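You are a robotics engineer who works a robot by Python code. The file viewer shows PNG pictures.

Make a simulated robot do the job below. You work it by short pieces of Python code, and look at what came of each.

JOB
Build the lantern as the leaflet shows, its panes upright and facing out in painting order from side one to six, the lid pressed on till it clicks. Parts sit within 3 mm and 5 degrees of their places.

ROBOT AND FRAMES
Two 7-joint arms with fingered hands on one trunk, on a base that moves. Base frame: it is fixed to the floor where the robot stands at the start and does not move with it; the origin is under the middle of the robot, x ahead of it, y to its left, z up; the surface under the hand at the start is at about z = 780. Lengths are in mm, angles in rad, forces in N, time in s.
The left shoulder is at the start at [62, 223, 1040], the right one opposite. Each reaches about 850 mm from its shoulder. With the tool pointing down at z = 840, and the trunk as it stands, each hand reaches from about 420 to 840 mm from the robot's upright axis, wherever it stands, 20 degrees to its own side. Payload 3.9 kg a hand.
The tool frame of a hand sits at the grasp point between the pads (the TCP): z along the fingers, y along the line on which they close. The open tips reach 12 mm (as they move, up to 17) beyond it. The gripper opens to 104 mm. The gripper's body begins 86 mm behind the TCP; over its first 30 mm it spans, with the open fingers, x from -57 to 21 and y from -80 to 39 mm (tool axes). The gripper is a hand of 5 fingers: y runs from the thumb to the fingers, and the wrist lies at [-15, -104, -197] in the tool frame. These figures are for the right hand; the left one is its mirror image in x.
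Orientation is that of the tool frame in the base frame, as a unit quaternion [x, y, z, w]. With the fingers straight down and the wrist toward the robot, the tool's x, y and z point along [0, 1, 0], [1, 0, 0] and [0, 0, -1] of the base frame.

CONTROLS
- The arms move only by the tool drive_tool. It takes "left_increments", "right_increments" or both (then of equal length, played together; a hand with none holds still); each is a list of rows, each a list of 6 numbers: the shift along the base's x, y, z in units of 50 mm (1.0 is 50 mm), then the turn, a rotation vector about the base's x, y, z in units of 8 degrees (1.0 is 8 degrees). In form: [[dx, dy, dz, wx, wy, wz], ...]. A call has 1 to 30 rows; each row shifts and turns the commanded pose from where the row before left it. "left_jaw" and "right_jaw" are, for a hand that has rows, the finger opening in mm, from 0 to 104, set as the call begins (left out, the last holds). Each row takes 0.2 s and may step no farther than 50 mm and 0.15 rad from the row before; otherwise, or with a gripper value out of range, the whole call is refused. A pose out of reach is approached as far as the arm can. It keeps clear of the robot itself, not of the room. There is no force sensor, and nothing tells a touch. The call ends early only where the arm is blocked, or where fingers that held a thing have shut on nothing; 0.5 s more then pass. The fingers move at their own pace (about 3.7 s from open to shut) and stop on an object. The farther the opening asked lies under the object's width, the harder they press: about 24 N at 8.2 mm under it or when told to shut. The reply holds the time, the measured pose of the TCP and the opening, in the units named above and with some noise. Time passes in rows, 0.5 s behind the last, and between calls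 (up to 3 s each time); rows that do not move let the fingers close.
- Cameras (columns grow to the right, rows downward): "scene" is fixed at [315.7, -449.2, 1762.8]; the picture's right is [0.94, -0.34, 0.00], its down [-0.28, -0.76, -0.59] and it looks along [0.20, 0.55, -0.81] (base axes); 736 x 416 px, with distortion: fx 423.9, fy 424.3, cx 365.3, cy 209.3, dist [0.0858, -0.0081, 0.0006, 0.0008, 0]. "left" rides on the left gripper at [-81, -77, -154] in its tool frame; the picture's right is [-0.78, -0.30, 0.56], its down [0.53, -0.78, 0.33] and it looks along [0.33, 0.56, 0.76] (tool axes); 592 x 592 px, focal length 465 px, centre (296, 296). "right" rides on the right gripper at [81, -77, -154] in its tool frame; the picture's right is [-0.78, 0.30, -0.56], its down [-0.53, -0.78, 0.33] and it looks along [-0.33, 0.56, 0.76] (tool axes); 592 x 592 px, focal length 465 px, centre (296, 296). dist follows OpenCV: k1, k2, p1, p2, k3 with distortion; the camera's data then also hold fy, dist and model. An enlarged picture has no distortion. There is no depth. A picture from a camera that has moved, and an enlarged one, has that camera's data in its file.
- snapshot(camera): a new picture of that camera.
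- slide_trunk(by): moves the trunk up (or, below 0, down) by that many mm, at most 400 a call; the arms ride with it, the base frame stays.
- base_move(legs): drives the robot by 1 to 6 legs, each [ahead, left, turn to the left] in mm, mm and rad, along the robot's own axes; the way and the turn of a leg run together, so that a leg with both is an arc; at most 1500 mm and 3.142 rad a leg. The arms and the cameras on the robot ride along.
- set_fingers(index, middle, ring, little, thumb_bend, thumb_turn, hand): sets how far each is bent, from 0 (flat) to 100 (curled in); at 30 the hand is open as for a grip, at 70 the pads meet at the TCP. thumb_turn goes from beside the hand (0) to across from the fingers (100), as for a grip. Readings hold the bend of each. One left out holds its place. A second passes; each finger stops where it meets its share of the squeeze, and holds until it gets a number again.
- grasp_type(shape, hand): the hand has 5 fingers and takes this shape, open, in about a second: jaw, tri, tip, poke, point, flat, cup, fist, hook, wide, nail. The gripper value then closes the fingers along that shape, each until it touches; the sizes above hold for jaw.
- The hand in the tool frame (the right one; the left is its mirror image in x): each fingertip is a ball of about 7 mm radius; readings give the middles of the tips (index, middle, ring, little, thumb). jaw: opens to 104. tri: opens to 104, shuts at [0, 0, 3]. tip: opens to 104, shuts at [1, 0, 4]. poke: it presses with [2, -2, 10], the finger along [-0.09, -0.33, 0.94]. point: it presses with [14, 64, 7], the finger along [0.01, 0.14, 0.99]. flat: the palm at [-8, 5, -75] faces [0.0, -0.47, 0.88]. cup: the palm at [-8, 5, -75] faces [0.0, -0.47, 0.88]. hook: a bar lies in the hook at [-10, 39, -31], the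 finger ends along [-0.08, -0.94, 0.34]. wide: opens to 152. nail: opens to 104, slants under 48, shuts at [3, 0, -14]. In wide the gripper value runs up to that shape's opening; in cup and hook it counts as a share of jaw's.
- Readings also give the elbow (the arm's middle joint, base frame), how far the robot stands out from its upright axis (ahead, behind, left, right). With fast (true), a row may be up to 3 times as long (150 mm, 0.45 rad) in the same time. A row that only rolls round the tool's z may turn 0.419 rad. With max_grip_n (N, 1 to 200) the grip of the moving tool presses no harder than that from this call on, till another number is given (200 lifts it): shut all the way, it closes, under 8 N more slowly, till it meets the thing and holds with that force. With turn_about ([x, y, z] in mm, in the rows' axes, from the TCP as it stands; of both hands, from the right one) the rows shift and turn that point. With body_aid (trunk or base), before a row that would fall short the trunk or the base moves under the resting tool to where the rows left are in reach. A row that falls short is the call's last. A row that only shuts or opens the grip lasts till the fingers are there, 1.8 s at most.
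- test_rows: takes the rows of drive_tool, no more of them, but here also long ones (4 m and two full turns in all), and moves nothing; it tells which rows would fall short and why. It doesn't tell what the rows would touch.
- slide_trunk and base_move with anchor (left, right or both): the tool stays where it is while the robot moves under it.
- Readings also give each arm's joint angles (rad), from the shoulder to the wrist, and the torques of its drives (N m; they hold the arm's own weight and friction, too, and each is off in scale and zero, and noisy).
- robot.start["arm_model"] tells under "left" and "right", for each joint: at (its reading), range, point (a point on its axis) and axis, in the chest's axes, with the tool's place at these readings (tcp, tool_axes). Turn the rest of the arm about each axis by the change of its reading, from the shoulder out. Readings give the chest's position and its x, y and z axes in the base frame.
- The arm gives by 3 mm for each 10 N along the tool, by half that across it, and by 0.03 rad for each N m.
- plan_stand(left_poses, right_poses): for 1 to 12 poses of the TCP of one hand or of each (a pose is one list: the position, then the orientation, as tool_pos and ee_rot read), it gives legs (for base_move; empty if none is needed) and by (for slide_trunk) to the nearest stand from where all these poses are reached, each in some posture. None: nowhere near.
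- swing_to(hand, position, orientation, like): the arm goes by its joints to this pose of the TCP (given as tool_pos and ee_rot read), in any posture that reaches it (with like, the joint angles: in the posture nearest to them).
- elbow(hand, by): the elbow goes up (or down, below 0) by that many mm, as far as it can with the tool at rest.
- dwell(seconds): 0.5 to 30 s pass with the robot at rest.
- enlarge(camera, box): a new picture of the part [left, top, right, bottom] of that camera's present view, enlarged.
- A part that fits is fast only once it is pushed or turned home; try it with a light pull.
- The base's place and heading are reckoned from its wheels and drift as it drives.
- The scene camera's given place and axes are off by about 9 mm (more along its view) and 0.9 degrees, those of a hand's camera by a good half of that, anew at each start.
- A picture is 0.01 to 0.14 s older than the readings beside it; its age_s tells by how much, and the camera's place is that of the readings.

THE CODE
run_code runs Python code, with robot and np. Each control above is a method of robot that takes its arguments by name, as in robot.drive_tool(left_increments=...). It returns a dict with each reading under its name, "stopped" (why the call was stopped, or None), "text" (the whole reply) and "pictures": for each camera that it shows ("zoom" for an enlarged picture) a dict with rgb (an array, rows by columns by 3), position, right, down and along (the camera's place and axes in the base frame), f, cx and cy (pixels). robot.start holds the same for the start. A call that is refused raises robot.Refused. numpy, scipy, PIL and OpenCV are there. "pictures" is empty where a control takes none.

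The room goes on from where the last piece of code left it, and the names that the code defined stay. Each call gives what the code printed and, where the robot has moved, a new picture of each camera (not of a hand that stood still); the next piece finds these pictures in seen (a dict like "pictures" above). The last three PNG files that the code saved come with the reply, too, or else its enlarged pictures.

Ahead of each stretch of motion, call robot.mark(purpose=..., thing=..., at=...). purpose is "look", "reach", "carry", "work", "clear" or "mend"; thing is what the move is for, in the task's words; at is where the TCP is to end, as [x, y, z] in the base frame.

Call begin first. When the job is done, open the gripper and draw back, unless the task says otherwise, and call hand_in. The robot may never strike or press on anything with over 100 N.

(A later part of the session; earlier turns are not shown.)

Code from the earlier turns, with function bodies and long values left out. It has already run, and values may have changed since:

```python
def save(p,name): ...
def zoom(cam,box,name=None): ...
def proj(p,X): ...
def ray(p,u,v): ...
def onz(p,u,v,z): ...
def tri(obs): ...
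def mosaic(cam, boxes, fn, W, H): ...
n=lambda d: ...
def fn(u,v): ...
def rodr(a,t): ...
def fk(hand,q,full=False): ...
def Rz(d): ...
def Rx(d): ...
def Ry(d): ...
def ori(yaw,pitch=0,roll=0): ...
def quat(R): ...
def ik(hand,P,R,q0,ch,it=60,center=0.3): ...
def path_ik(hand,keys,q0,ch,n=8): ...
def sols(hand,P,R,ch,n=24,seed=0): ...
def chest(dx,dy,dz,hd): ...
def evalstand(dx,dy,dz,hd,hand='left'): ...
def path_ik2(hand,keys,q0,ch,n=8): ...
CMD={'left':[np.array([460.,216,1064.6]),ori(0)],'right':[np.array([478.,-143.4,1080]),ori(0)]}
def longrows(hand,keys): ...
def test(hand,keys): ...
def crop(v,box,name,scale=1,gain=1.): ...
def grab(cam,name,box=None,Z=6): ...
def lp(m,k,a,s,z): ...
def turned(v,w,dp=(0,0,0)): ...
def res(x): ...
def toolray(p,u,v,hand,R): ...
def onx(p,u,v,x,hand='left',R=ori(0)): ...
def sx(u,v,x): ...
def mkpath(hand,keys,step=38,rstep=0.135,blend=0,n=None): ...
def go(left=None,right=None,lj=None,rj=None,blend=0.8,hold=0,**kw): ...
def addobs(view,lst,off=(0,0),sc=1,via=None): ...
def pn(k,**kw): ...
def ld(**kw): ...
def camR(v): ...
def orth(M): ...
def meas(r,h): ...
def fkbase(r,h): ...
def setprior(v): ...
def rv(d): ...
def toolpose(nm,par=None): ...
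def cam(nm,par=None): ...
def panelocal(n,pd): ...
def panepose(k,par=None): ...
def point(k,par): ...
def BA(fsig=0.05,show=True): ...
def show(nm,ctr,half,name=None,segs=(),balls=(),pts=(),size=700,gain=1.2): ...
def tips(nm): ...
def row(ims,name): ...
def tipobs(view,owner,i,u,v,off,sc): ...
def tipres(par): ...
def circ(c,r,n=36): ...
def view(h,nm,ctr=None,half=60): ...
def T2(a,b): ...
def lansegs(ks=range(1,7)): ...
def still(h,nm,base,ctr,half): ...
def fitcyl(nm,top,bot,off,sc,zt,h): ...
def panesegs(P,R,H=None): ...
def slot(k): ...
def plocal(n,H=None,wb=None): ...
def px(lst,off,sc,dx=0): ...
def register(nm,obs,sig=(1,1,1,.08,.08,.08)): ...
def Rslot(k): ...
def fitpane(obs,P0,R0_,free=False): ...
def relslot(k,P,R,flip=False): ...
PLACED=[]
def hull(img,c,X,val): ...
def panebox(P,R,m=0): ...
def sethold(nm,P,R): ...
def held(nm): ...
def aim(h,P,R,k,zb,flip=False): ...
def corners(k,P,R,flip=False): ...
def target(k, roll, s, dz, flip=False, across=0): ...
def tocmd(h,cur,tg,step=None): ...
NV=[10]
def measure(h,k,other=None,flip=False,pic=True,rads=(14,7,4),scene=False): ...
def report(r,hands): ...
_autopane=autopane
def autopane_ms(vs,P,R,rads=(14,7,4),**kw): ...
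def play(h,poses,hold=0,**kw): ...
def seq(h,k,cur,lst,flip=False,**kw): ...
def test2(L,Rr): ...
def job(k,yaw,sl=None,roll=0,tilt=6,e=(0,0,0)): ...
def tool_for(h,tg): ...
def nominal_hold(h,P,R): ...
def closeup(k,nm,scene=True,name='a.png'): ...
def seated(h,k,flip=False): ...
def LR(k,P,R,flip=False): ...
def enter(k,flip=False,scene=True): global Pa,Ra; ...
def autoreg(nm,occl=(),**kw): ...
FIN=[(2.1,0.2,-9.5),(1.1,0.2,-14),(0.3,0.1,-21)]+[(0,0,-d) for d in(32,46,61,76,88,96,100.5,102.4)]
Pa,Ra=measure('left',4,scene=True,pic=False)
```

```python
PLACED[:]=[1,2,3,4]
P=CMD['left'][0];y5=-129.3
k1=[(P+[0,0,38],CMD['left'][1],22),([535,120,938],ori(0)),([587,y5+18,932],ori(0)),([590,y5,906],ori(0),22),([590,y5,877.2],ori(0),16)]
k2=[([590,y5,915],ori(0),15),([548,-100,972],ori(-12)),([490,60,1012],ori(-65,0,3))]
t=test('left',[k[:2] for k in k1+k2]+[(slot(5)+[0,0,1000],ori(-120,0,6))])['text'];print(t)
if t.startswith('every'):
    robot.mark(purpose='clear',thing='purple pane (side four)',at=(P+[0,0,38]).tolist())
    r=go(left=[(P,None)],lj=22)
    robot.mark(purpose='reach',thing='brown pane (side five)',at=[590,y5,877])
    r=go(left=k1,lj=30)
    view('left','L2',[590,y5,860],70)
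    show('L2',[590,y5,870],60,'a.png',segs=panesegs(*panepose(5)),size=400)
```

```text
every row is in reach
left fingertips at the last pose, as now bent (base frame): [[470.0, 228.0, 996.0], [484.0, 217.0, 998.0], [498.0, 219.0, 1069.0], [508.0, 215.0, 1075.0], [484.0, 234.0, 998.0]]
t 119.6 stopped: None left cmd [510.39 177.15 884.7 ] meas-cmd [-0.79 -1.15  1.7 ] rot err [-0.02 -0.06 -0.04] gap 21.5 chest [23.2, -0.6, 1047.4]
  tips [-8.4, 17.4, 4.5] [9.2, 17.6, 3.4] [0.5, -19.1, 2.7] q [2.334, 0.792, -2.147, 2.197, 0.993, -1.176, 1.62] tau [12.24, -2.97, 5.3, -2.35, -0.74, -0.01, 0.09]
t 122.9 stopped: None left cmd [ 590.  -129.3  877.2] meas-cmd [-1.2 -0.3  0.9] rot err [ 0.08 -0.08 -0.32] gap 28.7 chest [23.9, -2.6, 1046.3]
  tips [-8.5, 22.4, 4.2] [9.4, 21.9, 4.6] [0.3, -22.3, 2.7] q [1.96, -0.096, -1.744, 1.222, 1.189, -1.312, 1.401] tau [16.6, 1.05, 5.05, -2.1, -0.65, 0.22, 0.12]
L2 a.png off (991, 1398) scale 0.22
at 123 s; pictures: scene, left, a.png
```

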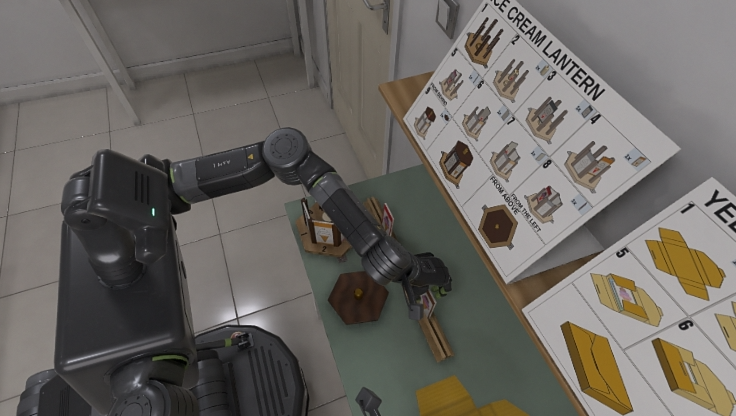

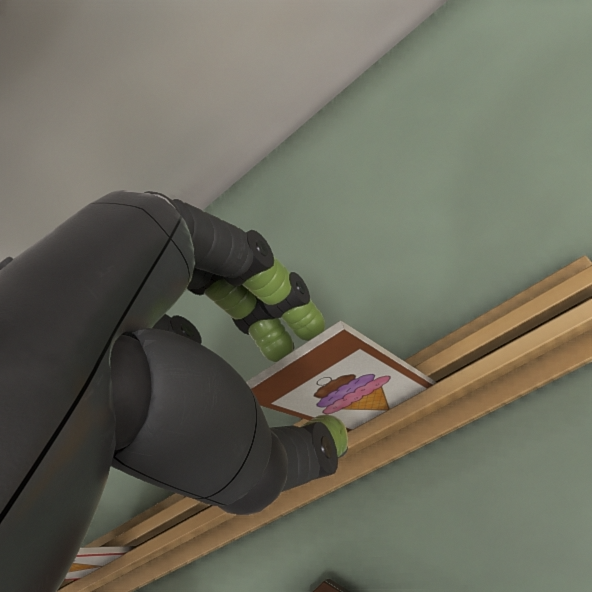

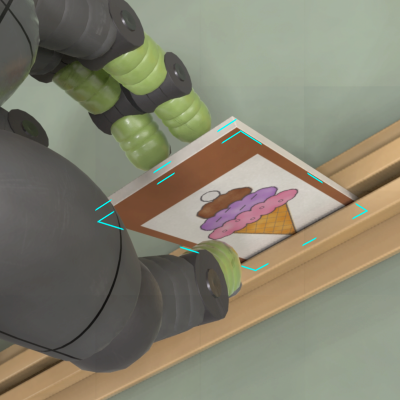

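```python
r=go(left=[(CMD['left'][0],None)],lj=0,max_grip_n=14,hold=1)
nominal_hold('left',[589.3,y5,884.8],Rz(-2.5)@Ry(2))
Ph,Rh=tool_for('left',target(5,6,1.5,11))
ks=k2+[(Ph+[2,-12,6],Rz(3)@Rh),(Ph,Rh,15)]
t=test('left',[k[:2] for k in ks])['text'];print(t)
if t.startswith('every'):
    robot.mark(purpose='carry',thing='brown pane (side five)',at=(slot(5)+[0,0,886]).tolist())
    r=go(left=ks)
    Pa,Ra=measure('left',5,scene=True)
```

```text
t 125.8 stopped: None left cmd [ 590.  -129.3  877.2] meas-cmd [-0.7 -0.2  1.2] rot err [ 0.08 -0.08 -0.32] gap 0.0 chest [24.1, -2.7, 1046.2]
  tips [-8.2, 6.5, 3.8] [9.7, 6.2, 4.3] [0.3, -6.6, 3.6] q [1.96, -0.096, -1.744, 1.22, 1.19, -1.311, 1.4] tau [17.28, 2.06, 5.61, -2.16, -0.57, 0.13, 0.04]
every row is in reach
left fingertips at the last pose, as now bent (base frame): [[461.0, 226.0, 996.0], [478.0, 217.0, 998.0], [492.0, 227.0, 1067.0], [502.0, 223.0, 1075.0], [475.0, 233.0, 997.0]]
t 130.1 stopped: None left cmd [471.86 228.4  999.35] meas-cmd [0.04 1.   1.65] rot err [-0.15  0.2  -0.14] gap 0.0 chest [24.1, -1.2, 1047.2]
  tips [-8.2, 6.5, 3.8] [8.5, 7.1, 3.8] [0.1, -7.2, 2.3] q [1.789, 0.883, -1.122, 1.47, 2.238, -1.794, -1.25] tau [14.31, -0.12, 5.36, -0.03, 0.77, 0.3, 0.15]
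V40 autoreg [-0.84  1.36  0.15 -0.01  0.02  0.02  0.35] n 85 med 0.20697332968643778 tool [ 471.34  230.7  1000.46]
 if not slipped:
  corners (across, along, above post top): L [-1.41 26.44 14.85] R [ -1.46 -26.98   9.33] rot [ 5.89 -0.19 -0.06] top [  -1.77  -10.54 1006.99]
autopane [-0.33 -1.42  0.29 -0.44  0.55  0.6 ] dims [ 53.7   4.    3.6  18.7 100.    4.8] {'V40': 128, 'Sb': 99} med 0.5
  corners (across, along, above post top): L [-1.25 26.11 17.86] R [ -0.74 -27.34  12.75] rot [5.46 0.33 0.56] top [  -0.37  -10.12 1010.28]
V40 None off (1495, 1736) scale 0.42
Sb None off (1895, 1006) scale 2.89
at 130 s; pictures: scene, left, a.png
```

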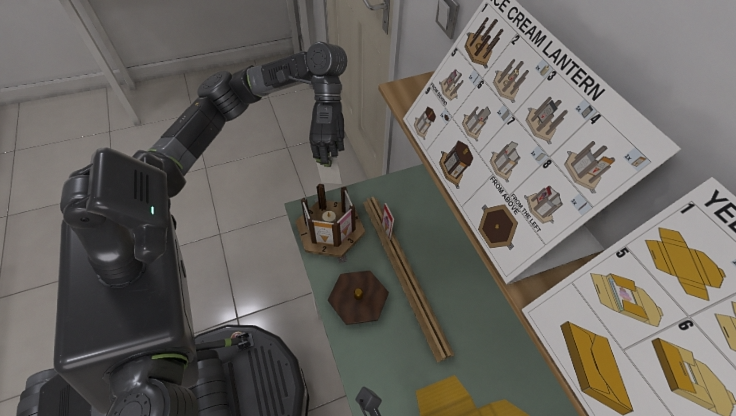

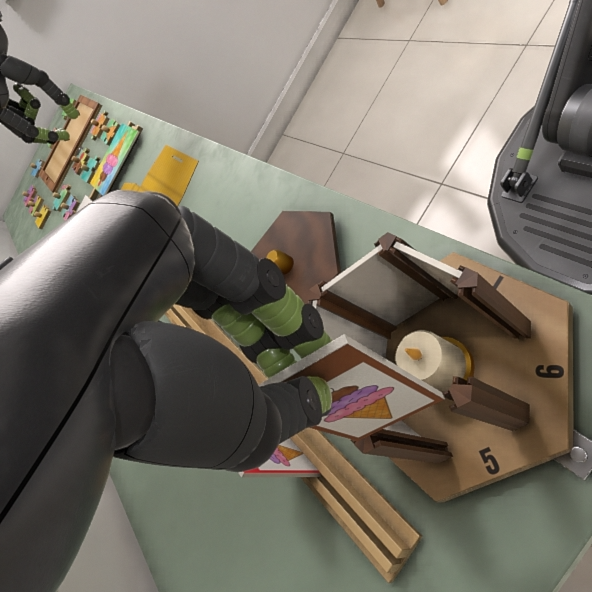

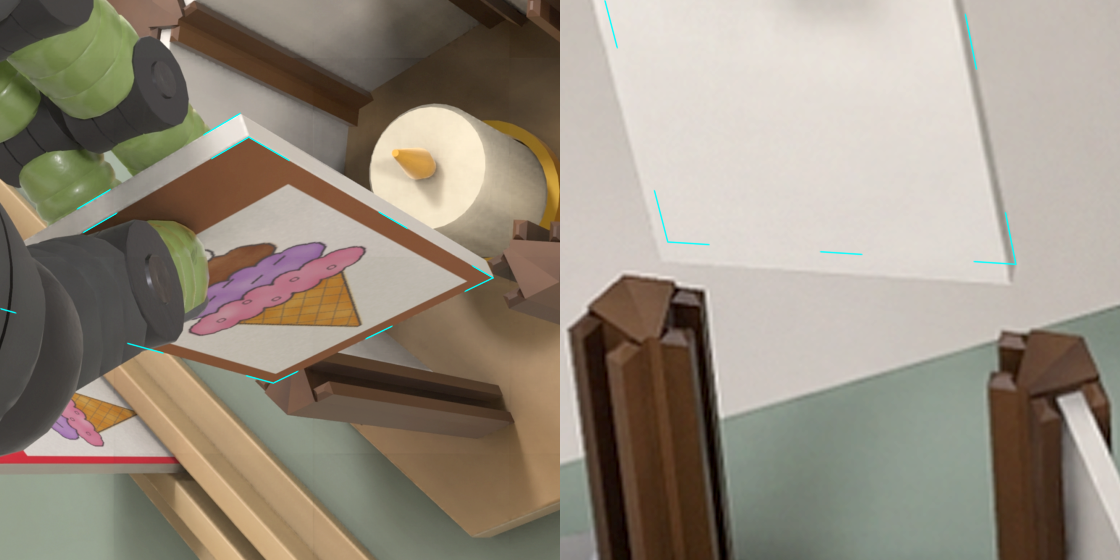

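```python
corners(5,*_autopane(['V40'],Pa,Ra)[:2])
r=go(left=[tocmd('left',(Pa,Ra),target(5,6,1.5,4.6),4)],hold=1)
Pa,Ra=measure('left',5,scene=True,pic=False);closeup(5,'V%d'%NV[0])
```

```text
autopane [-0.03  0.2   0.26  0.04 -0.05  0.03] dims [ 53.7   4.    3.6  18.7 100.    4.8] {'V40': 128} med 0.51
  corners (across, along, above post top): L [-1.34 26.06 18.14] R [ -0.79 -27.39  13.  ] rot [5.5  0.28 0.6 ] top [  -0.53  -10.25 1010.54]
t 131.3 stopped: None left cmd [472.73 227.39 988.58] meas-cmd [0.57 0.81 2.12] rot err [ 0.38 -0.08 -0.01] gap 0.0 chest [24.0, -1.3, 1047.2]
  tips [-9.7, 5.6, 4.6] [10.1, 6.8, 4.6] [1.5, -6.8, 2.6] q [1.765, 0.888, -1.122, 1.487, 2.224, -1.775, -1.269] tau [13.48, 0.31, 5.69, -0.5, 0.77, 0.35, 0.05]
V41 autoreg [-0.71  0.77 -0.32 -0.02  0.02  0.03  0.4 ] n 84 med 0.11913886625269839 tool [472.42 228.71 989.62]
 if not slipped:
  corners (across, along, above post top): L [-0.07 28.79  7.34] R [  0.02 -24.62   1.76] rot [5.96 0.5  0.12] top [  0.86  -8.29 999.44]
autopane [ 0.43  0.01  0.17 -0.69 -0.13 -0.46] dims [ 53.7   4.    3.6  18.7 100.    4.8] {'V41': 125, 'Sb': 95} med 0.46
  corners (across, along, above post top): L [ 0.14 28.    7.07] R [ -0.2  -25.47   2.14] rot [ 5.27  0.39 -0.34] top [  0.63  -7.92 999.61]
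at 131 s; pictures: scene, left, a.png
```

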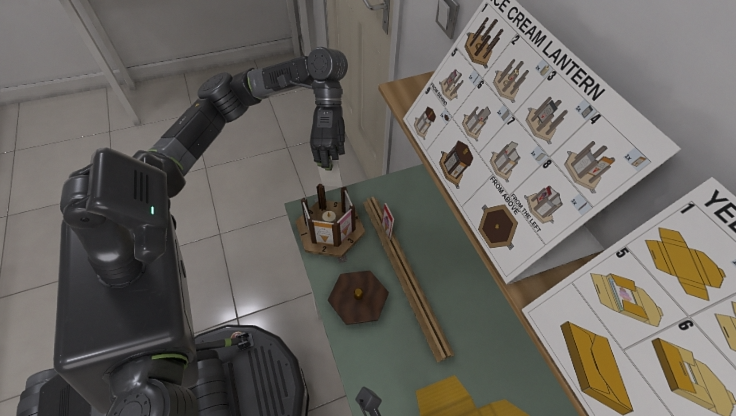

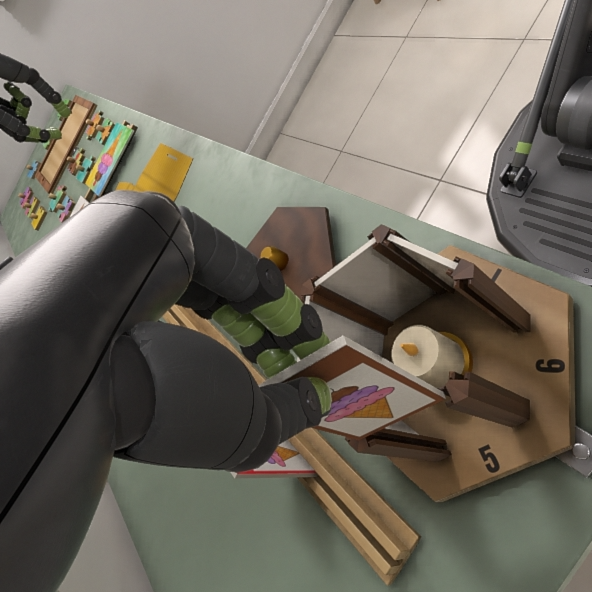

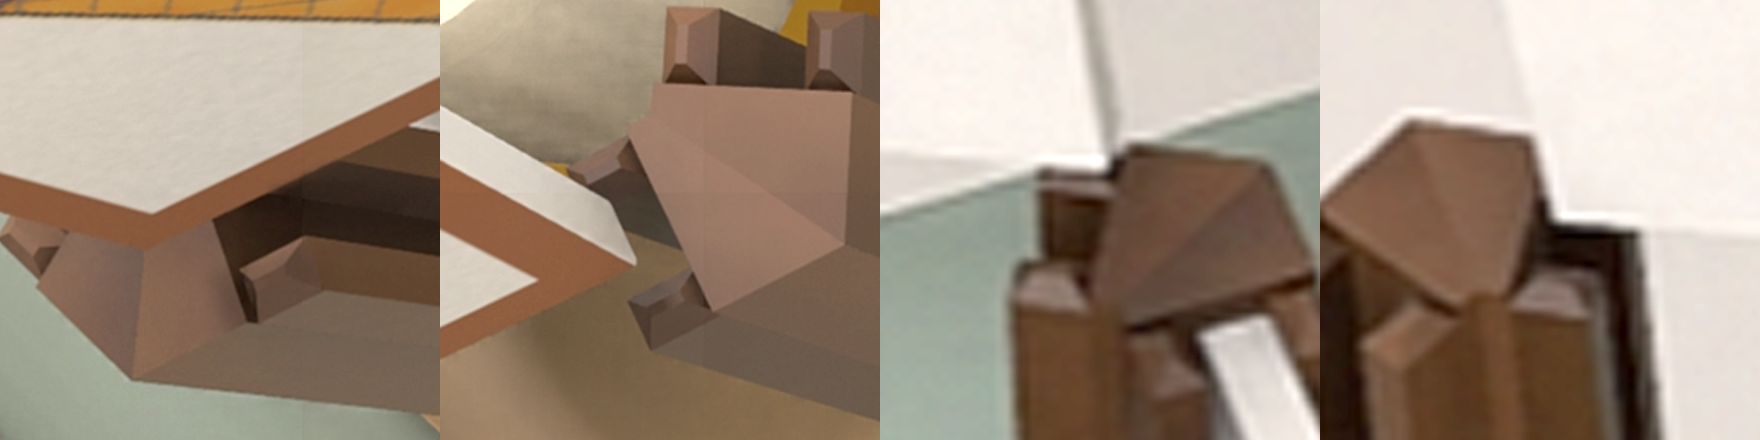

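```python
enter(5)
```

```text
t 132.2 stopped: None left cmd [470.55 229.28 983.79] meas-cmd [-0.85  0.72  0.61] rot err [ 0.27 -0.01 -0.24] gap 0.0 chest [24.0, -1.3, 1047.2]
  tips [-9.7, 5.6, 4.6] [10.1, 6.8, 4.6] [1.5, -6.8, 2.6] q [1.747, 0.908, -1.114, 1.508, 2.227, -1.759, -1.279] tau [13.49, 0.26, 5.77, -0.11, 0.9, 0.42, 0.13]
V42 autoreg [-0.61  0.63  0.39 -0.05  0.   -0.02  0.37] n 85 med 0.23922320856230528 tool [470.11 230.3  984.71]
 if not slipped:
  corners (across, along, above post top): L [ 0.63 26.21  2.57] R [  0.35 -27.21  -2.97] rot [ 5.92 -0.09 -0.3 ] top [  0.31 -10.82 994.69]
autopane [-0.01 -0.06 -0.09  0.12 -0.    0.04] dims [ 53.7   4.    3.6  18.7 100.    4.8] {'V42': 125, 'Sb': 95} med 0.53
  corners (across, along, above post top): L [ 0.67 26.43  2.56] R [  0.43 -26.97  -3.1 ] rot [ 6.04 -0.09 -0.26] top [  0.37 -10.8  994.6 ]
t 133.2 stopped: None left cmd [474.9  227.24 977.94] meas-cmd [ 0.7  -2.44  2.76] rot err [ 0.21 -0.13  0.04] gap 0.0 chest [24.2, -1.4, 1047.2]
  tips [-9.7, 5.6, 4.6] [10.1, 6.8, 4.6] [1.5, -6.8, 2.6] q [1.749, 0.873, -1.133, 1.466, 2.218, -1.782, -1.257] tau [14.65, 0.05, 5.53, -0.21, 0.78, 0.28, 0.12]
V43 autoreg [-0.84  0.19 -0.1  -0.02  0.04 -0.04  0.43] n 85 med 0.16910455477115238 tool [474.64 226.77 979.27]
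 if not slipped:
  corners (across, along, above post top): L [ 1.16 27.65 -4.66] R [  1.44 -25.97  -7.58] rot [ 3.12 -0.08  0.3 ] top [  1.18  -4.61 989.16]
autopane [ 0.01 -0.13  0.01 -0.24  0.5  -0.27] dims [ 53.7   4.    3.6  18.7 100.    4.8] {'V43': 123, 'Sb': 89} med 0.52
  corners (across, along, above post top): L [ 0.52 27.31 -4.78] R [  0.55 -26.33  -7.48] rot [2.88 0.43 0.04] top [  1.28  -4.54 989.17]
at 133 s; pictures: scene, left, a.png
```

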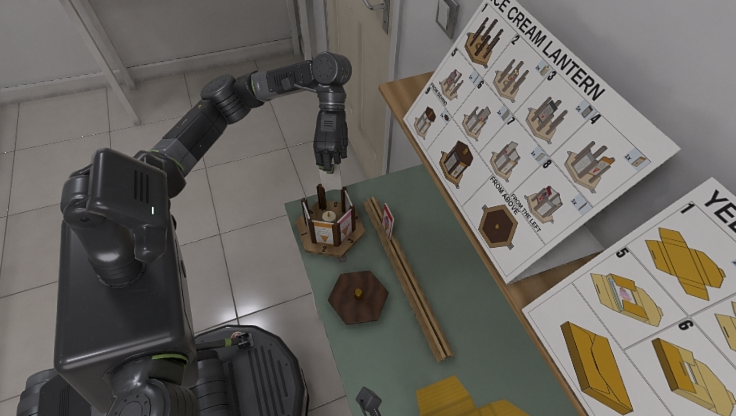

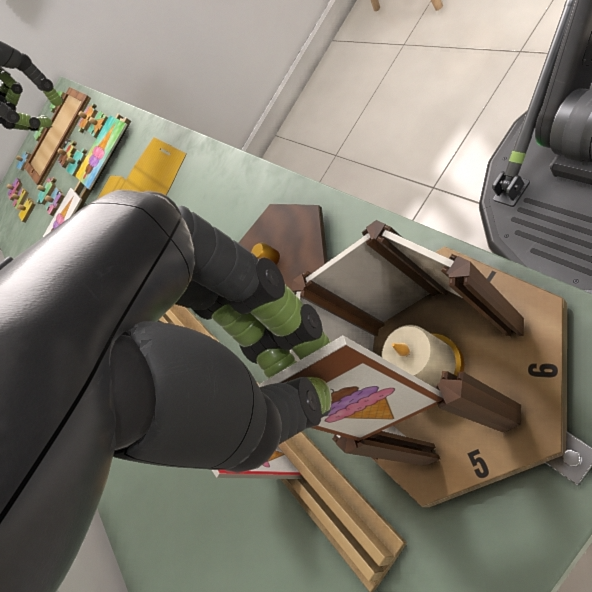

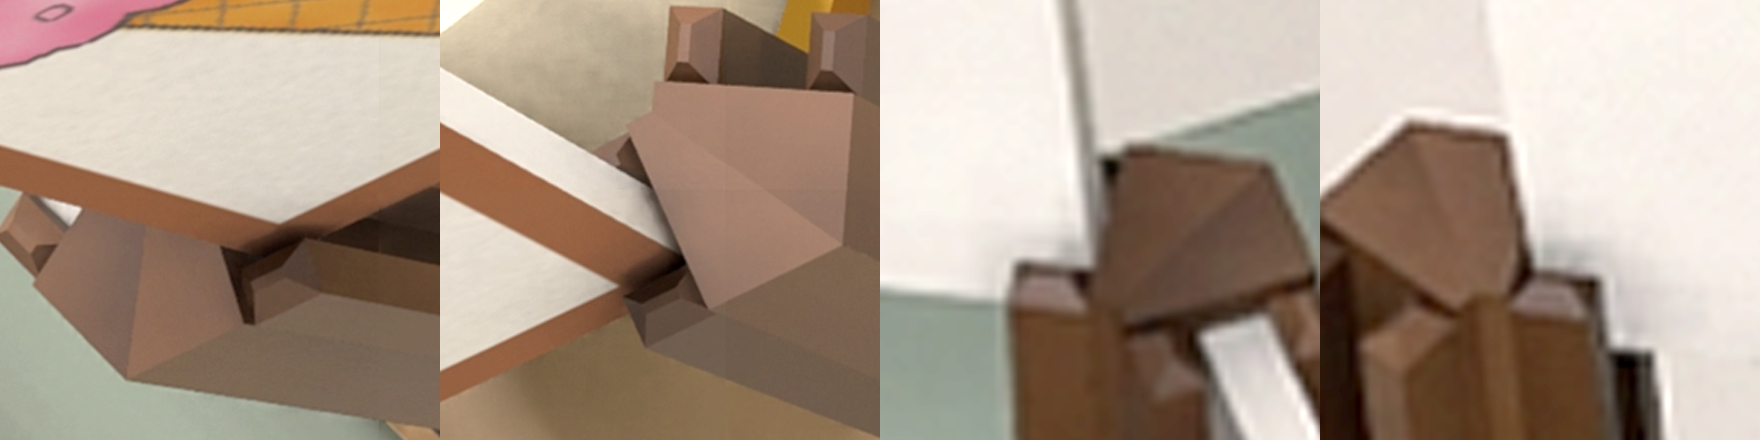

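```python
r=seq('left',5,(Pa,Ra),FIN)
seated('left',5)
```

```text
t 135.6 stopped: None left cmd [478.94 226.31 881.83] meas-cmd [ 0.86 -1.51  2.27] rot err [0.1  0.12 0.24] gap 0.0 chest [24.5, -1.0, 1046.4]
  tips [-9.7, 5.6, 4.6] [9.0, 7.6, 4.0] [-0.9, -7.2, 2.9] q [1.585, 0.888, -1.197, 1.491, 2.142, -1.672, -1.361] tau [13.14, 1.65, 5.48, 0.76, 0.69, 0.12, 0.08]
V44 autoreg [-0.54  0.26  0.52 -0.04 -0.02 -0.08  0.22] n 51 med 0.21814400817835056 tool [478.87 226.18 883.55]
  corners (across, along, above post top): L [  -0.13   26.73 -102.04] R [  -0.08  -26.97 -102.  ] rot [-0.03 -0.17  0.06] top [ -0.4   -0.06 893.41]
V44 None off (1194, 1559) scale 0.38
Sb None off (1845, 1031) scale 1.94
at 136 s; pictures: scene, left, a.png
```

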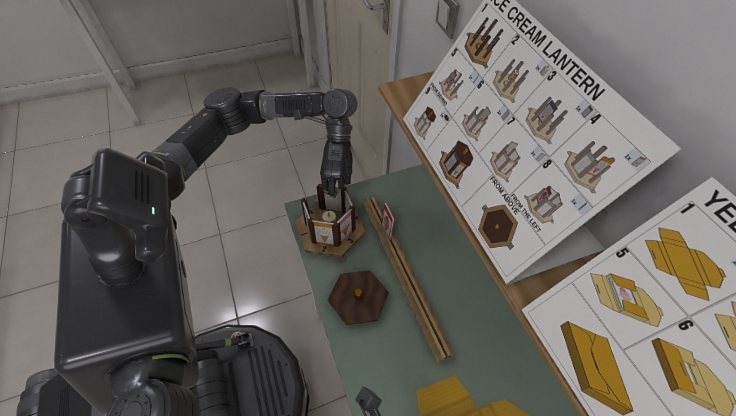

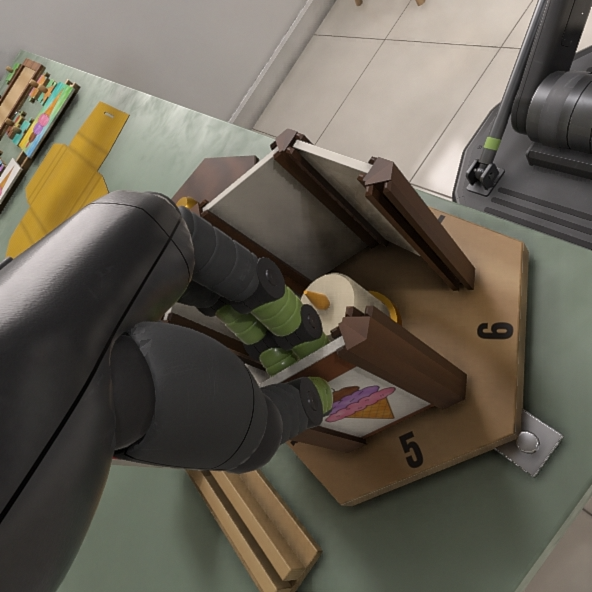

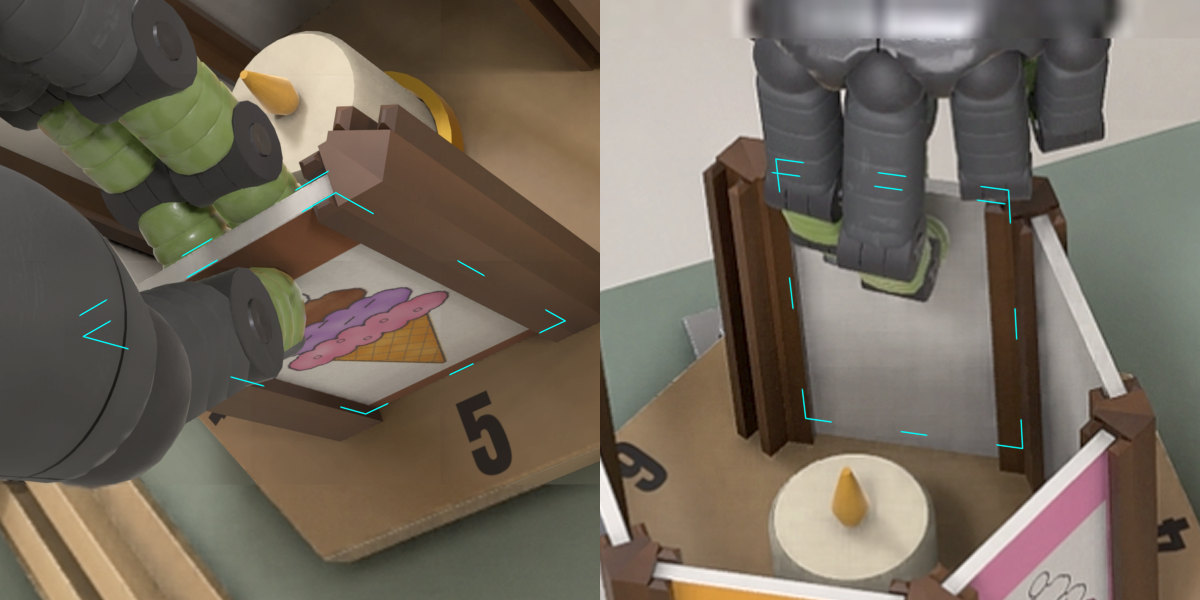

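```python
PLACED[:]=[1,2,3,4,5]
P=CMD['left'][0];y6=107.8
k1=[(P+[0,0,40],CMD['left'][1],22),([495,205,938],ori(-95)),([585,y6+6,932],ori(-3)),([590,y6,906],ori(0),22),([590,y6,877.2],ori(0),16)]
k2=[([590,y6,915],ori(0),15),([558,110,1005],ori(-8)),([490,170,1014],ori(-38,0,3))]
t=test('left',[k[:2] for k in k1+k2]+[(slot(6)+[0,0,1000],ori(-60,0,6)),(slot(6)+[0,0,880],ori(-60))])['text'];print(t)
if t.startswith('every'):
    robot.mark(purpose='clear',thing='brown pane (side five)',at=(P+[0,0,40]).tolist())
    r=go(left=[(P,None)],lj=22)
    robot.mark(purpose='reach',thing='red pane (side six)',at=[590,y6,877])
    r=go(left=k1,lj=30)
    view('left','L2',[590,y6,860],70)
    show('L2',[590,y6,870],60,'a.png',segs=panesegs(*panepose(6)),size=400)
```

```text
every row is in reach
left fingertips at the last pose, as now bent (base frame): [[419.0, 215.0, 877.0], [434.0, 223.0, 877.0], [444.0, 241.0, 946.0], [453.0, 247.0, 952.0], [420.0, 231.0, 878.0]]
t 137.1 stopped: None left cmd [478.94 226.31 881.83] meas-cmd [ 0.76 -1.41  1.77] rot err [0.1  0.11 0.13] gap 19.7 chest [24.5, -0.9, 1046.3]
  tips [-7.8, 17.6, 4.3] [9.0, 17.8, 3.8] [0.3, -18.4, 2.7] q [1.585, 0.888, -1.197, 1.491, 2.142, -1.672, -1.361] tau [14.47, 1.47, 5.95, 0.29, 0.89, 0.21, 0.08]
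t 141.7 stopped: None left cmd [590.  107.8 877.2] meas-cmd [0.5 1.1 1. ] rot err [ 0.    0.32 -0.16] gap 26.5 chest [24.4, -0.1, 1046.6]
  tips [-9.4, 22.5, 4.2] [8.7, 22.0, 4.7] [1.4, -22.5, 2.5] q [1.813, 0.602, -1.534, 1.747, 1.044, -1.37, 1.189] tau [16.15, 0.25, 6.55, -0.36, -0.64, 0.37, 0.1]
L2 a.png off (995, 1403) scale 0.22
at 142 s; pictures: scene, left, a.png
```

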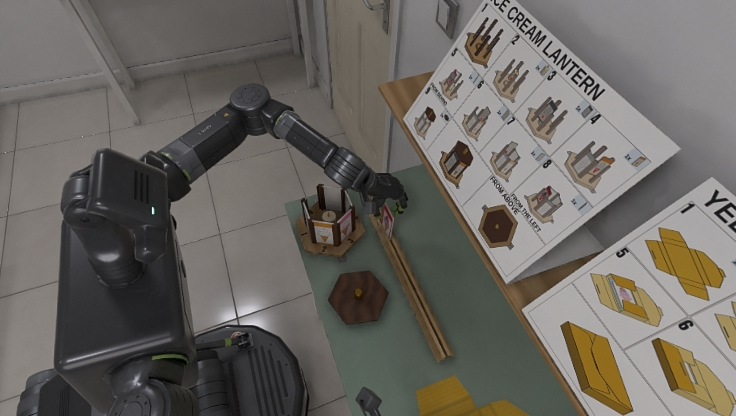

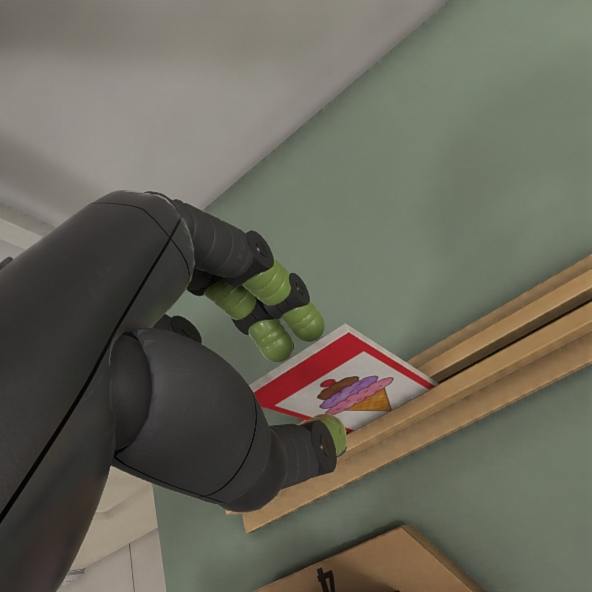

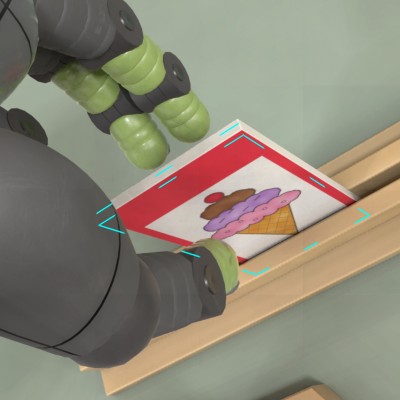

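```python
r=go(left=[(CMD['left'][0],None)],lj=0,max_grip_n=14,hold=1)
nominal_hold('left',[589.3,y6-0.5,885],Rz(-2.5)@Ry(2))
Ph,Rh=tool_for('left',target(6,6,1.5,11))
ks=k2+[(Ph+[8,-8,6],Rz(3)@Rh),(Ph,Rh,15)]
t=test('left',[k[:2] for k in ks])['text'];print(t)
if t.startswith('every'):
    robot.mark(purpose='carry',thing='red pane (side six)',at=(slot(6)+[0,0,886]).tolist())
    r=go(left=ks)
    Pa,Ra=measure('left',6,scene=True)
```

```text
t 143.8 stopped: None left cmd [590.  107.8 877.2] meas-cmd [-0.1  1.4  1.4] rot err [-0.    0.32 -0.16] gap 0.1 chest [24.3, -0.1, 1046.6]
  tips [-8.3, 6.5, 5.2] [8.6, 6.4, 3.4] [0.0, -8.2, 3.2] q [1.813, 0.604, -1.534, 1.747, 1.044, -1.37, 1.187] tau [15.64, -0.66, 6.28, -0.72, -0.49, 0.33, 0.11]
every row is in reach
left fingertips at the last pose, as now bent (base frame): [[414.0, 211.0, 996.0], [427.0, 220.0, 997.0], [427.0, 238.0, 1065.0], [436.0, 245.0, 1071.0], [413.0, 227.0, 997.0]]
t 147.4 stopped: None left cmd [417.2  220.18 999.2 ] meas-cmd [0.5  0.92 1.2 ] rot err [ 0.05  0.01 -0.11] gap 0.1 chest [23.5, -1.1, 1047.6]
  tips [-8.3, 7.3, 3.6] [7.7, 5.3, 3.6] [-1.0, -8.6, 3.4] q [1.871, 1.241, -1.141, 2.129, 1.848, -1.312, -0.07] tau [9.42, -1.72, 5.18, -2.36, 0.02, 0.79, 0.13]
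V45 autoreg [-1.07  0.6  -0.31  0.05 -0.    0.01  0.41] n 76 med 0.14635404955399517 tool [416.37 221.14 999.66]
 if not slipped:
  corners (across, along, above post top): L [-1.38 28.06 14.3 ] R [ -1.48 -25.34   8.64] rot [ 6.05  0.12 -0.1 ] top [  -1.24   -9.19 1006.34]
autopane [ 1.32  0.26  0.43 -2.11  0.47  3.33] dims [ 53.7   4.    3.6  18.7 100.    4.8] {'V45': 72, 'Sb': 74} med 0.35
  corners (across, along, above post top): L [-4.83 25.47 13.42] R [  1.92 -27.67   9.74] rot [3.93 0.13 7.24] top [  -0.8    -7.92 1006.77]
V45 None off (1513, 1738) scale 0.42
Sb None off (1770, 1040) scale 2.86
at 147 s; pictures: scene, left, a.png
```

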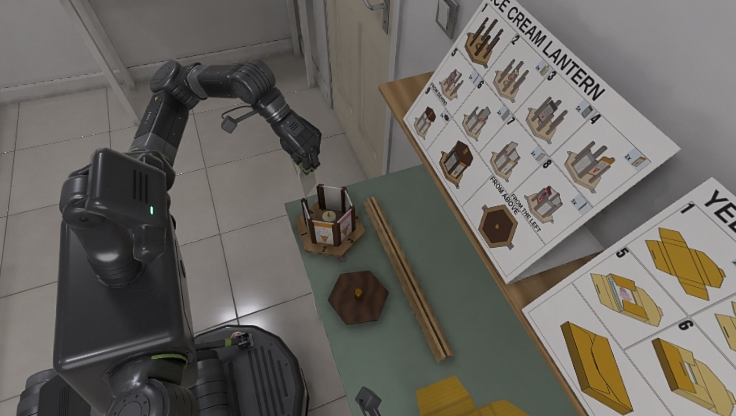

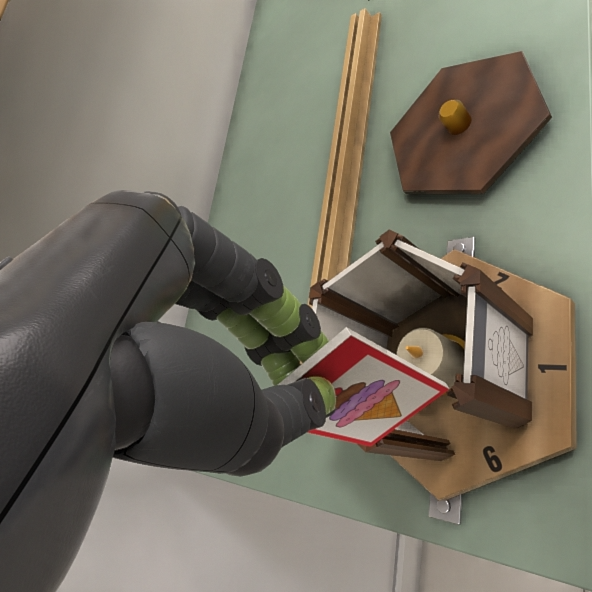

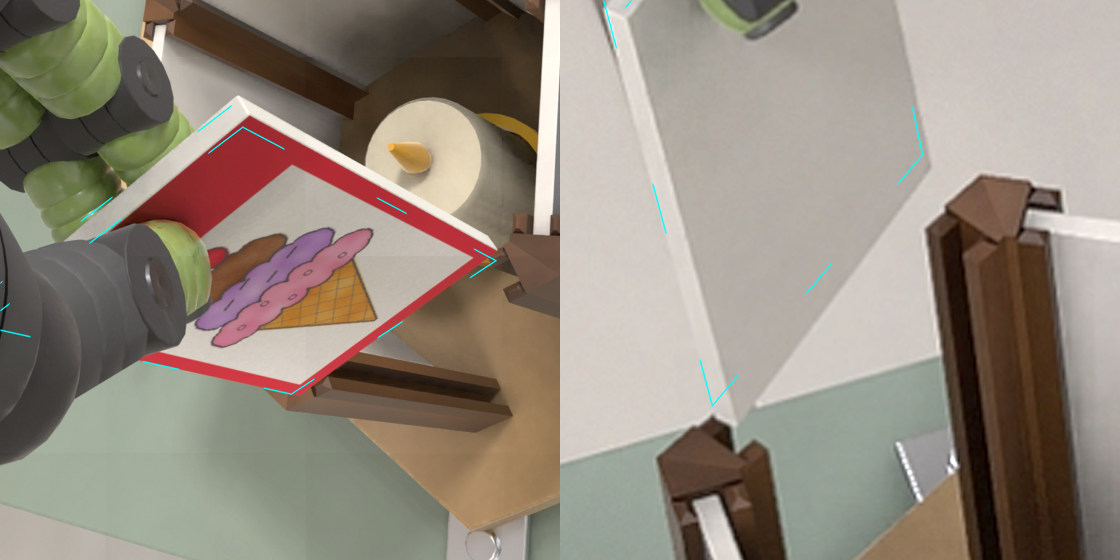

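```python
o=px([('FR',246,117),('BR',239,95),('wR',293,165),('fr',497,253),('fl',296,395),('wr',476,257),('wl',292,384)],(1513,1738),.42)
Pp,Rp,_=fitpane({'V45':o},Pa,Ra);corners(6,Pp,Rp)
Pa,Ra,_=_autopane(['V45'],Pp,Rp);corners(6,Pa,Ra)
Pa,Ra,_=_autopane(['V45','Sb'],Pa,Ra);corners(6,Pa,Ra);sethold('V45',Pa,Ra)
```

```text
pane [-2.84 -0.2   2.09  0.35 -0.54  2.  ] +- [1.18 0.39 1.77 0.16 0.29 0.34] res [[7.0, -1.0], [-6.0, 1.0], [-0.0, -1.0], [2.0, -1.0], [-3.0, 0.0], [-3.0, 3.0], [12.0, -1.0]]
  corners (across, along, above post top): L [-6.17 23.51 15.71] R [  2.44 -29.35  11.73] rot [ 4.31 -0.46  9.22] top [  -2.06  -10.47 1008.86]
autopane [ 1.13 -0.39 -1.97 -0.14  0.18  0.82] dims [ 53.7   4.    3.6  18.7 100.    4.8] {'V45': 134} med 0.55
  corners (across, along, above post top): L [-5.91 23.92 13.65] R [  3.46 -28.81   9.81] rot [ 4.15 -0.32 10.05] top [  -1.15   -9.7  1006.89]
autopane [ 0.33 -0.1  -0.46 -0.03  0.07  0.08] dims [ 53.7   4.    3.6  18.7 100.    4.8] {'V45': 134, 'Sb': 87} med 0.52
  corners (across, along, above post top): L [-5.81 24.08 13.17] R [  3.64 -28.64   9.35] rot [ 4.12 -0.26 10.13] top [  -0.9    -9.47 1006.43]
at 147 s; pictures: none, as the robot has not moved
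```

```python
r=go(left=[tocmd('left',(Pa,Ra),target(6,6,1.5,5),3)],hold=1)
Pa,Ra=measure('left',6,scene=True,pic=True);closeup(6,'V%d'%NV[0],name='b.png')
```

```text
t 148.5 stopped: None left cmd [418.11 219.43 992.68] meas-cmd [-1.11  0.57  1.52] rot err [0.02 0.17 0.19] gap 0.2 chest [23.5, -0.0, 1046.4]
  tips [-8.9, 7.3, 3.6] [9.3, 3.8, 3.1] [-1.0, -8.6, 3.4] q [1.874, 1.232, -1.175, 2.093, 1.929, -1.309, -0.281] tau [8.91, -1.8, 5.61, -2.46, 0.23, 0.78, 0.08]
V46 autoreg [-1.25  0.82 -0.22 -0.01 -0.01  0.1   0.4 ] n 73 med 0.23040730116627756 tool [416.68 220.56 993.41]
 if not slipped:
  corners (across, along, above post top): L [-0.75 27.16  7.9 ] R [ -0.37 -26.27   2.53] rot [5.75 0.06 0.41] top [  -0.42   -9.57 1000.14]
autopane [-0.59  0.    0.09  1.04 -1.29 -0.22] dims [ 53.7   4.    3.6  18.7 100.    4.8] {'V46': 134, 'Sb': 66} med 0.54
  corners (across, along, above post top): L [ 0.29 28.47  8.71] R [  2.35 -24.81   2.36] rot [ 6.81 -1.29  2.13] top [  -0.71  -10.07 1000.24]
V46 None off (1508, 1713) scale 0.41
Sb None off (1770, 1040) scale 2.86
at 149 s; pictures: scene, left, a.png, b.png
```

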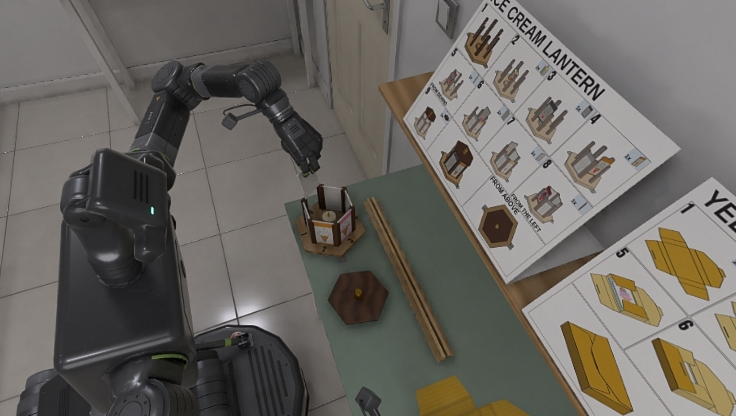

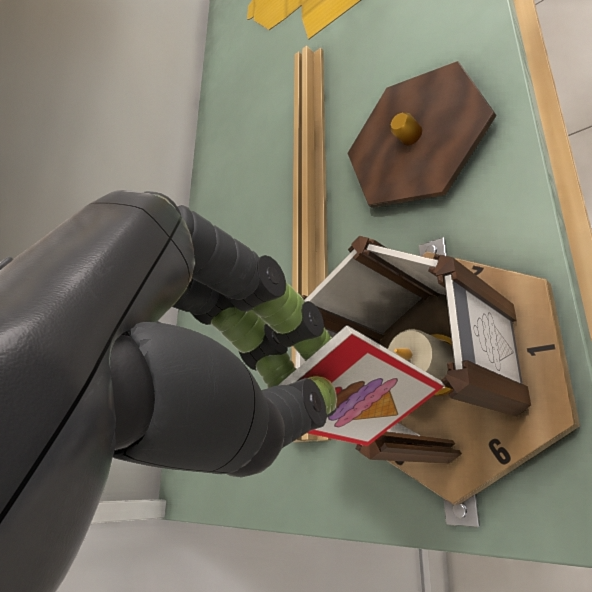

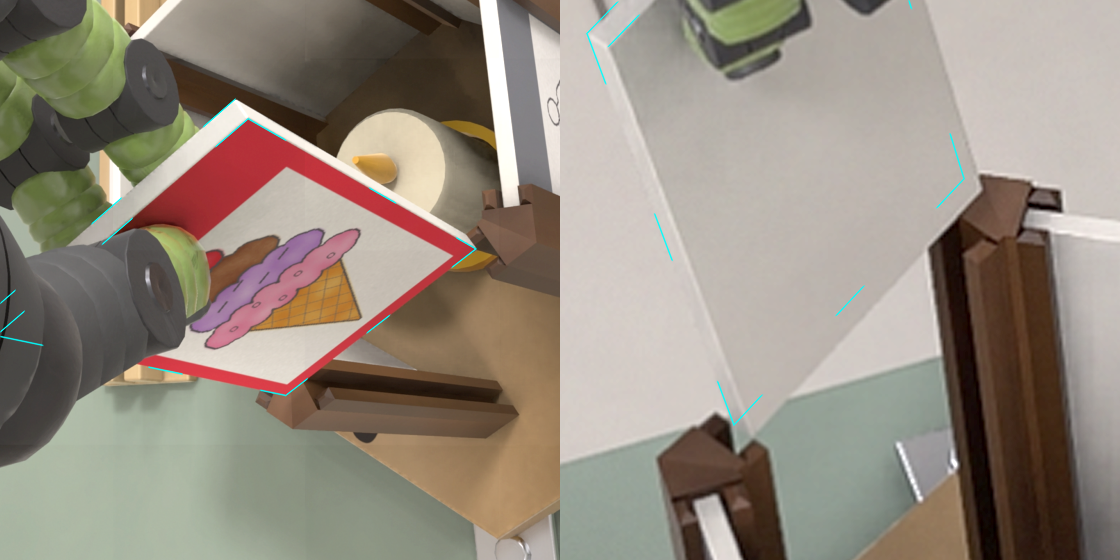

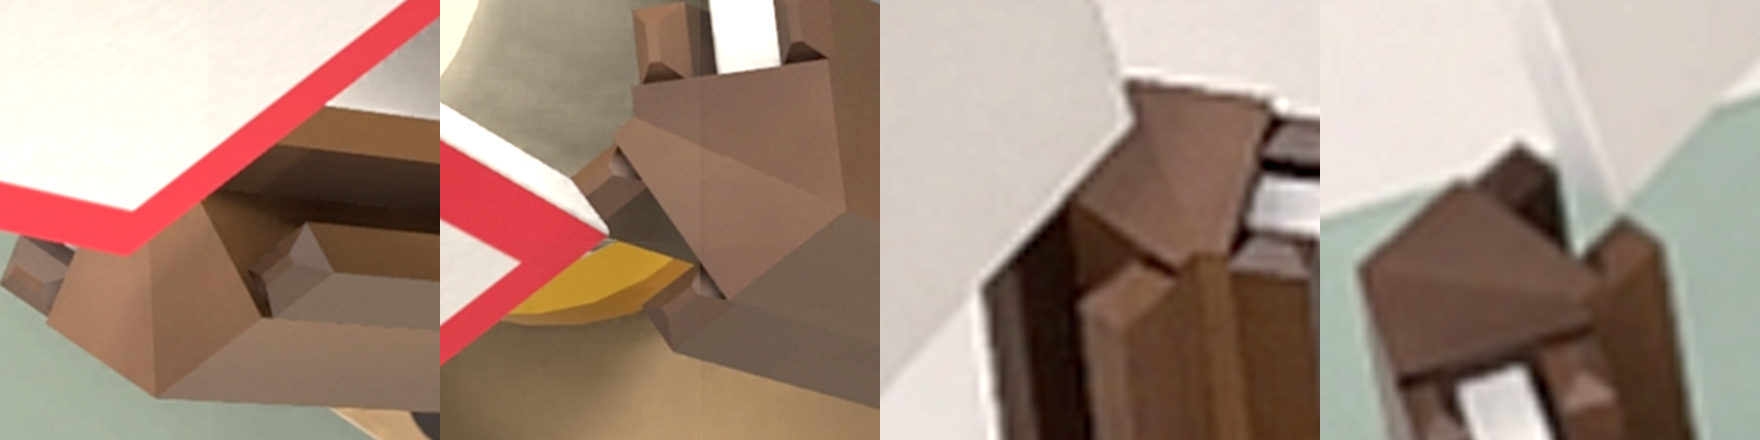

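```python
r=go(left=[tocmd('left',(Pa,Ra),target(6,6,1.5,3.8),3)],hold=1)
Pa,Ra=measure('left',6,scene=True,pic=False);L,R=LR(6,Pa,Ra)
if abs(R[0])<0.9 and abs(L[0])<1.2: enter(6)
else: closeup(6,'V%d'%NV[0])
```

```text
t 149.3 stopped: None left cmd [419.21 219.35 991.02] meas-cmd [-0.01  0.65 -0.12] rot err [-0.15 -0.05 -0.06] gap 0.1 chest [23.6, 0.1, 1046.4]
  tips [-10.0, 6.7, 3.8] [7.5, 5.1, 2.8] [-2.4, -7.8, 3.2] q [1.868, 1.211, -1.176, 2.061, 1.951, -1.333, -0.326] tau [9.36, -1.54, 5.51, -1.67, 0.14, 0.82, 0.13]
V47 autoreg [-1.2   0.15  0.59 -0.01 -0.04 -0.05  0.4 ] n 72 med 0.21348805646292812 tool [418.14 219.98 991.88]
 if not slipped:
  corners (across, along, above post top): L [ 1.42 28.47  6.8 ] R [  1.12 -24.92   1.02] rot [ 6.18 -0.39 -0.35] top [  0.56  -8.99 998.75]
autopane [-0.52 -0.38 -0.19 -0.69  0.08 -0.74] dims [ 53.7   4.    3.6  18.7 100.    4.8] {'V47': 135, 'Sb': 60} med 0.53
  corners (across, along, above post top): L [ 1.69 26.66  6.16] R [  0.69 -26.78   1.02] rot [ 5.49 -0.27 -1.08] top [  0.63  -9.62 998.56]
at 149 s; pictures: scene, a.png
```

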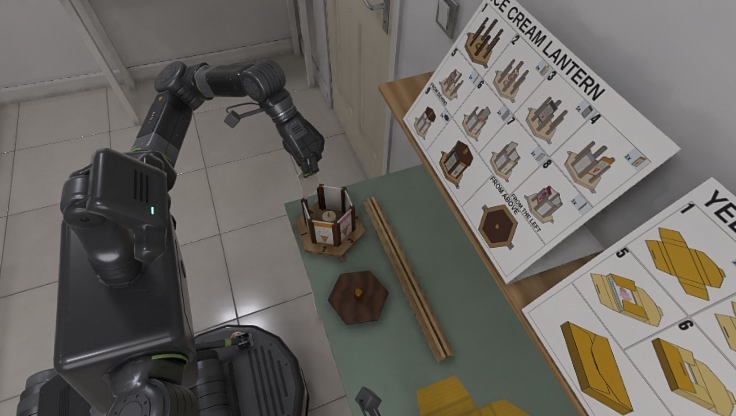

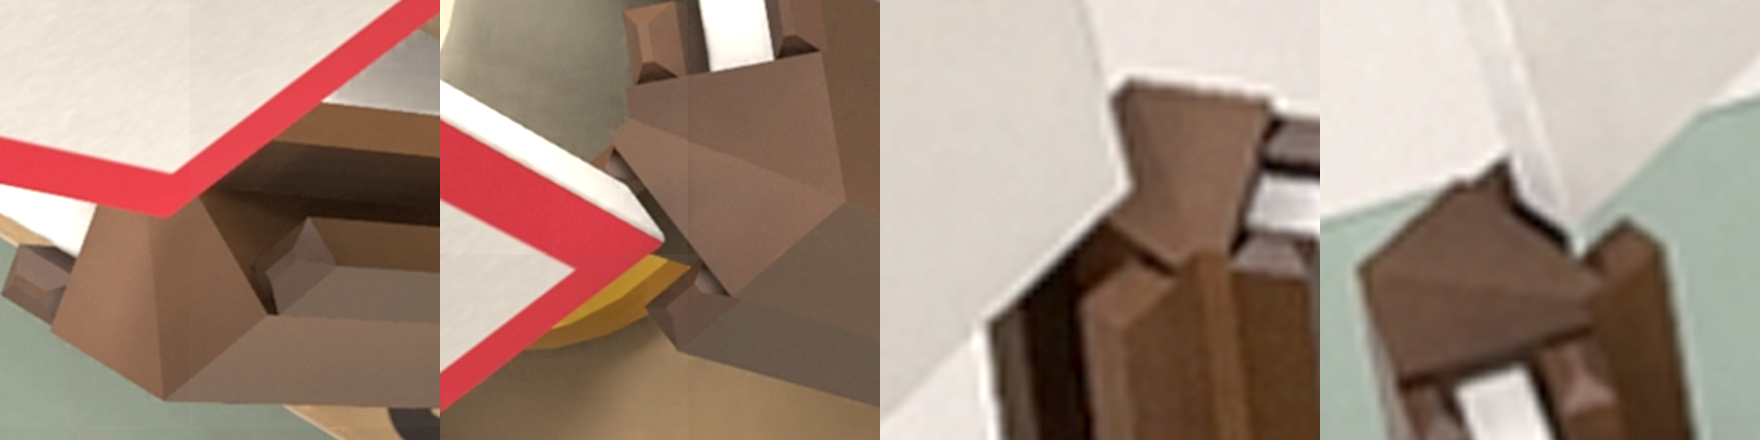

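```python
seq('left',6,(Pa,Ra),[(5.8,1.2,3.3),(5.8,1.1,2),(5.8,0.6,0.7),(5.8,-0.6,-0.1)])
Pa,Ra=measure('left',6,scene=True,pic=False);L,R=LR(6,Pa,Ra)
if abs(L[0])<0.9 and L[1]<27.1 and R[2]<-1.5:
    seq('left',6,(Pa,Ra),[(5.2,-0.45,-1.8),(4,-0.35,-4.5),(3,-0.2,-6.5)])
    Pa,Ra=measure('left',6,scene=True,pic=False)
closeup(6,'V%d'%NV[0])
```

```text
t 150.4 stopped: None left cmd [417.98 219.47 987.29] meas-cmd [-0.78  0.53  2.51] rot err [-0.06 -0.05 -0.08] gap 0.1 chest [23.5, -0.0, 1046.4]
  tips [-8.5, 6.4, 3.7] [6.0, 4.1, 2.6] [-2.4, -7.8, 3.2] q [1.868, 1.216, -1.178, 2.079, 1.932, -1.33, -0.302] tau [9.26, -0.75, 5.66, -1.86, 0.17, 0.81, 0.11]
V48 autoreg [-1.13  0.46  0.01 -0.02  0.01 -0.01  0.44] n 73 med 0.2181152145549869 tool [416.87 220.53 988.76]
 if not slipped:
  corners (across, along, above post top): L [-0.59 26.41  3.25] R [ -0.68 -27.01  -2.23] rot [ 5.86  0.14 -0.09] top [ -0.4  -10.5  995.42]
autopane [-0.42 -0.06 -0.18  1.08 -0.    0.5 ] dims [ 53.7   4.    3.6  18.7 100.    4.8] {'V48': 136, 'Sb': 63} med 0.59
  corners (across, along, above post top): L [-0.99 27.83  3.79] R [ -0.61 -25.47  -2.7 ] rot [6.93 0.11 0.41] top [ -0.56 -10.89 995.24]
at 150 s; pictures: scene, left, a.png
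```

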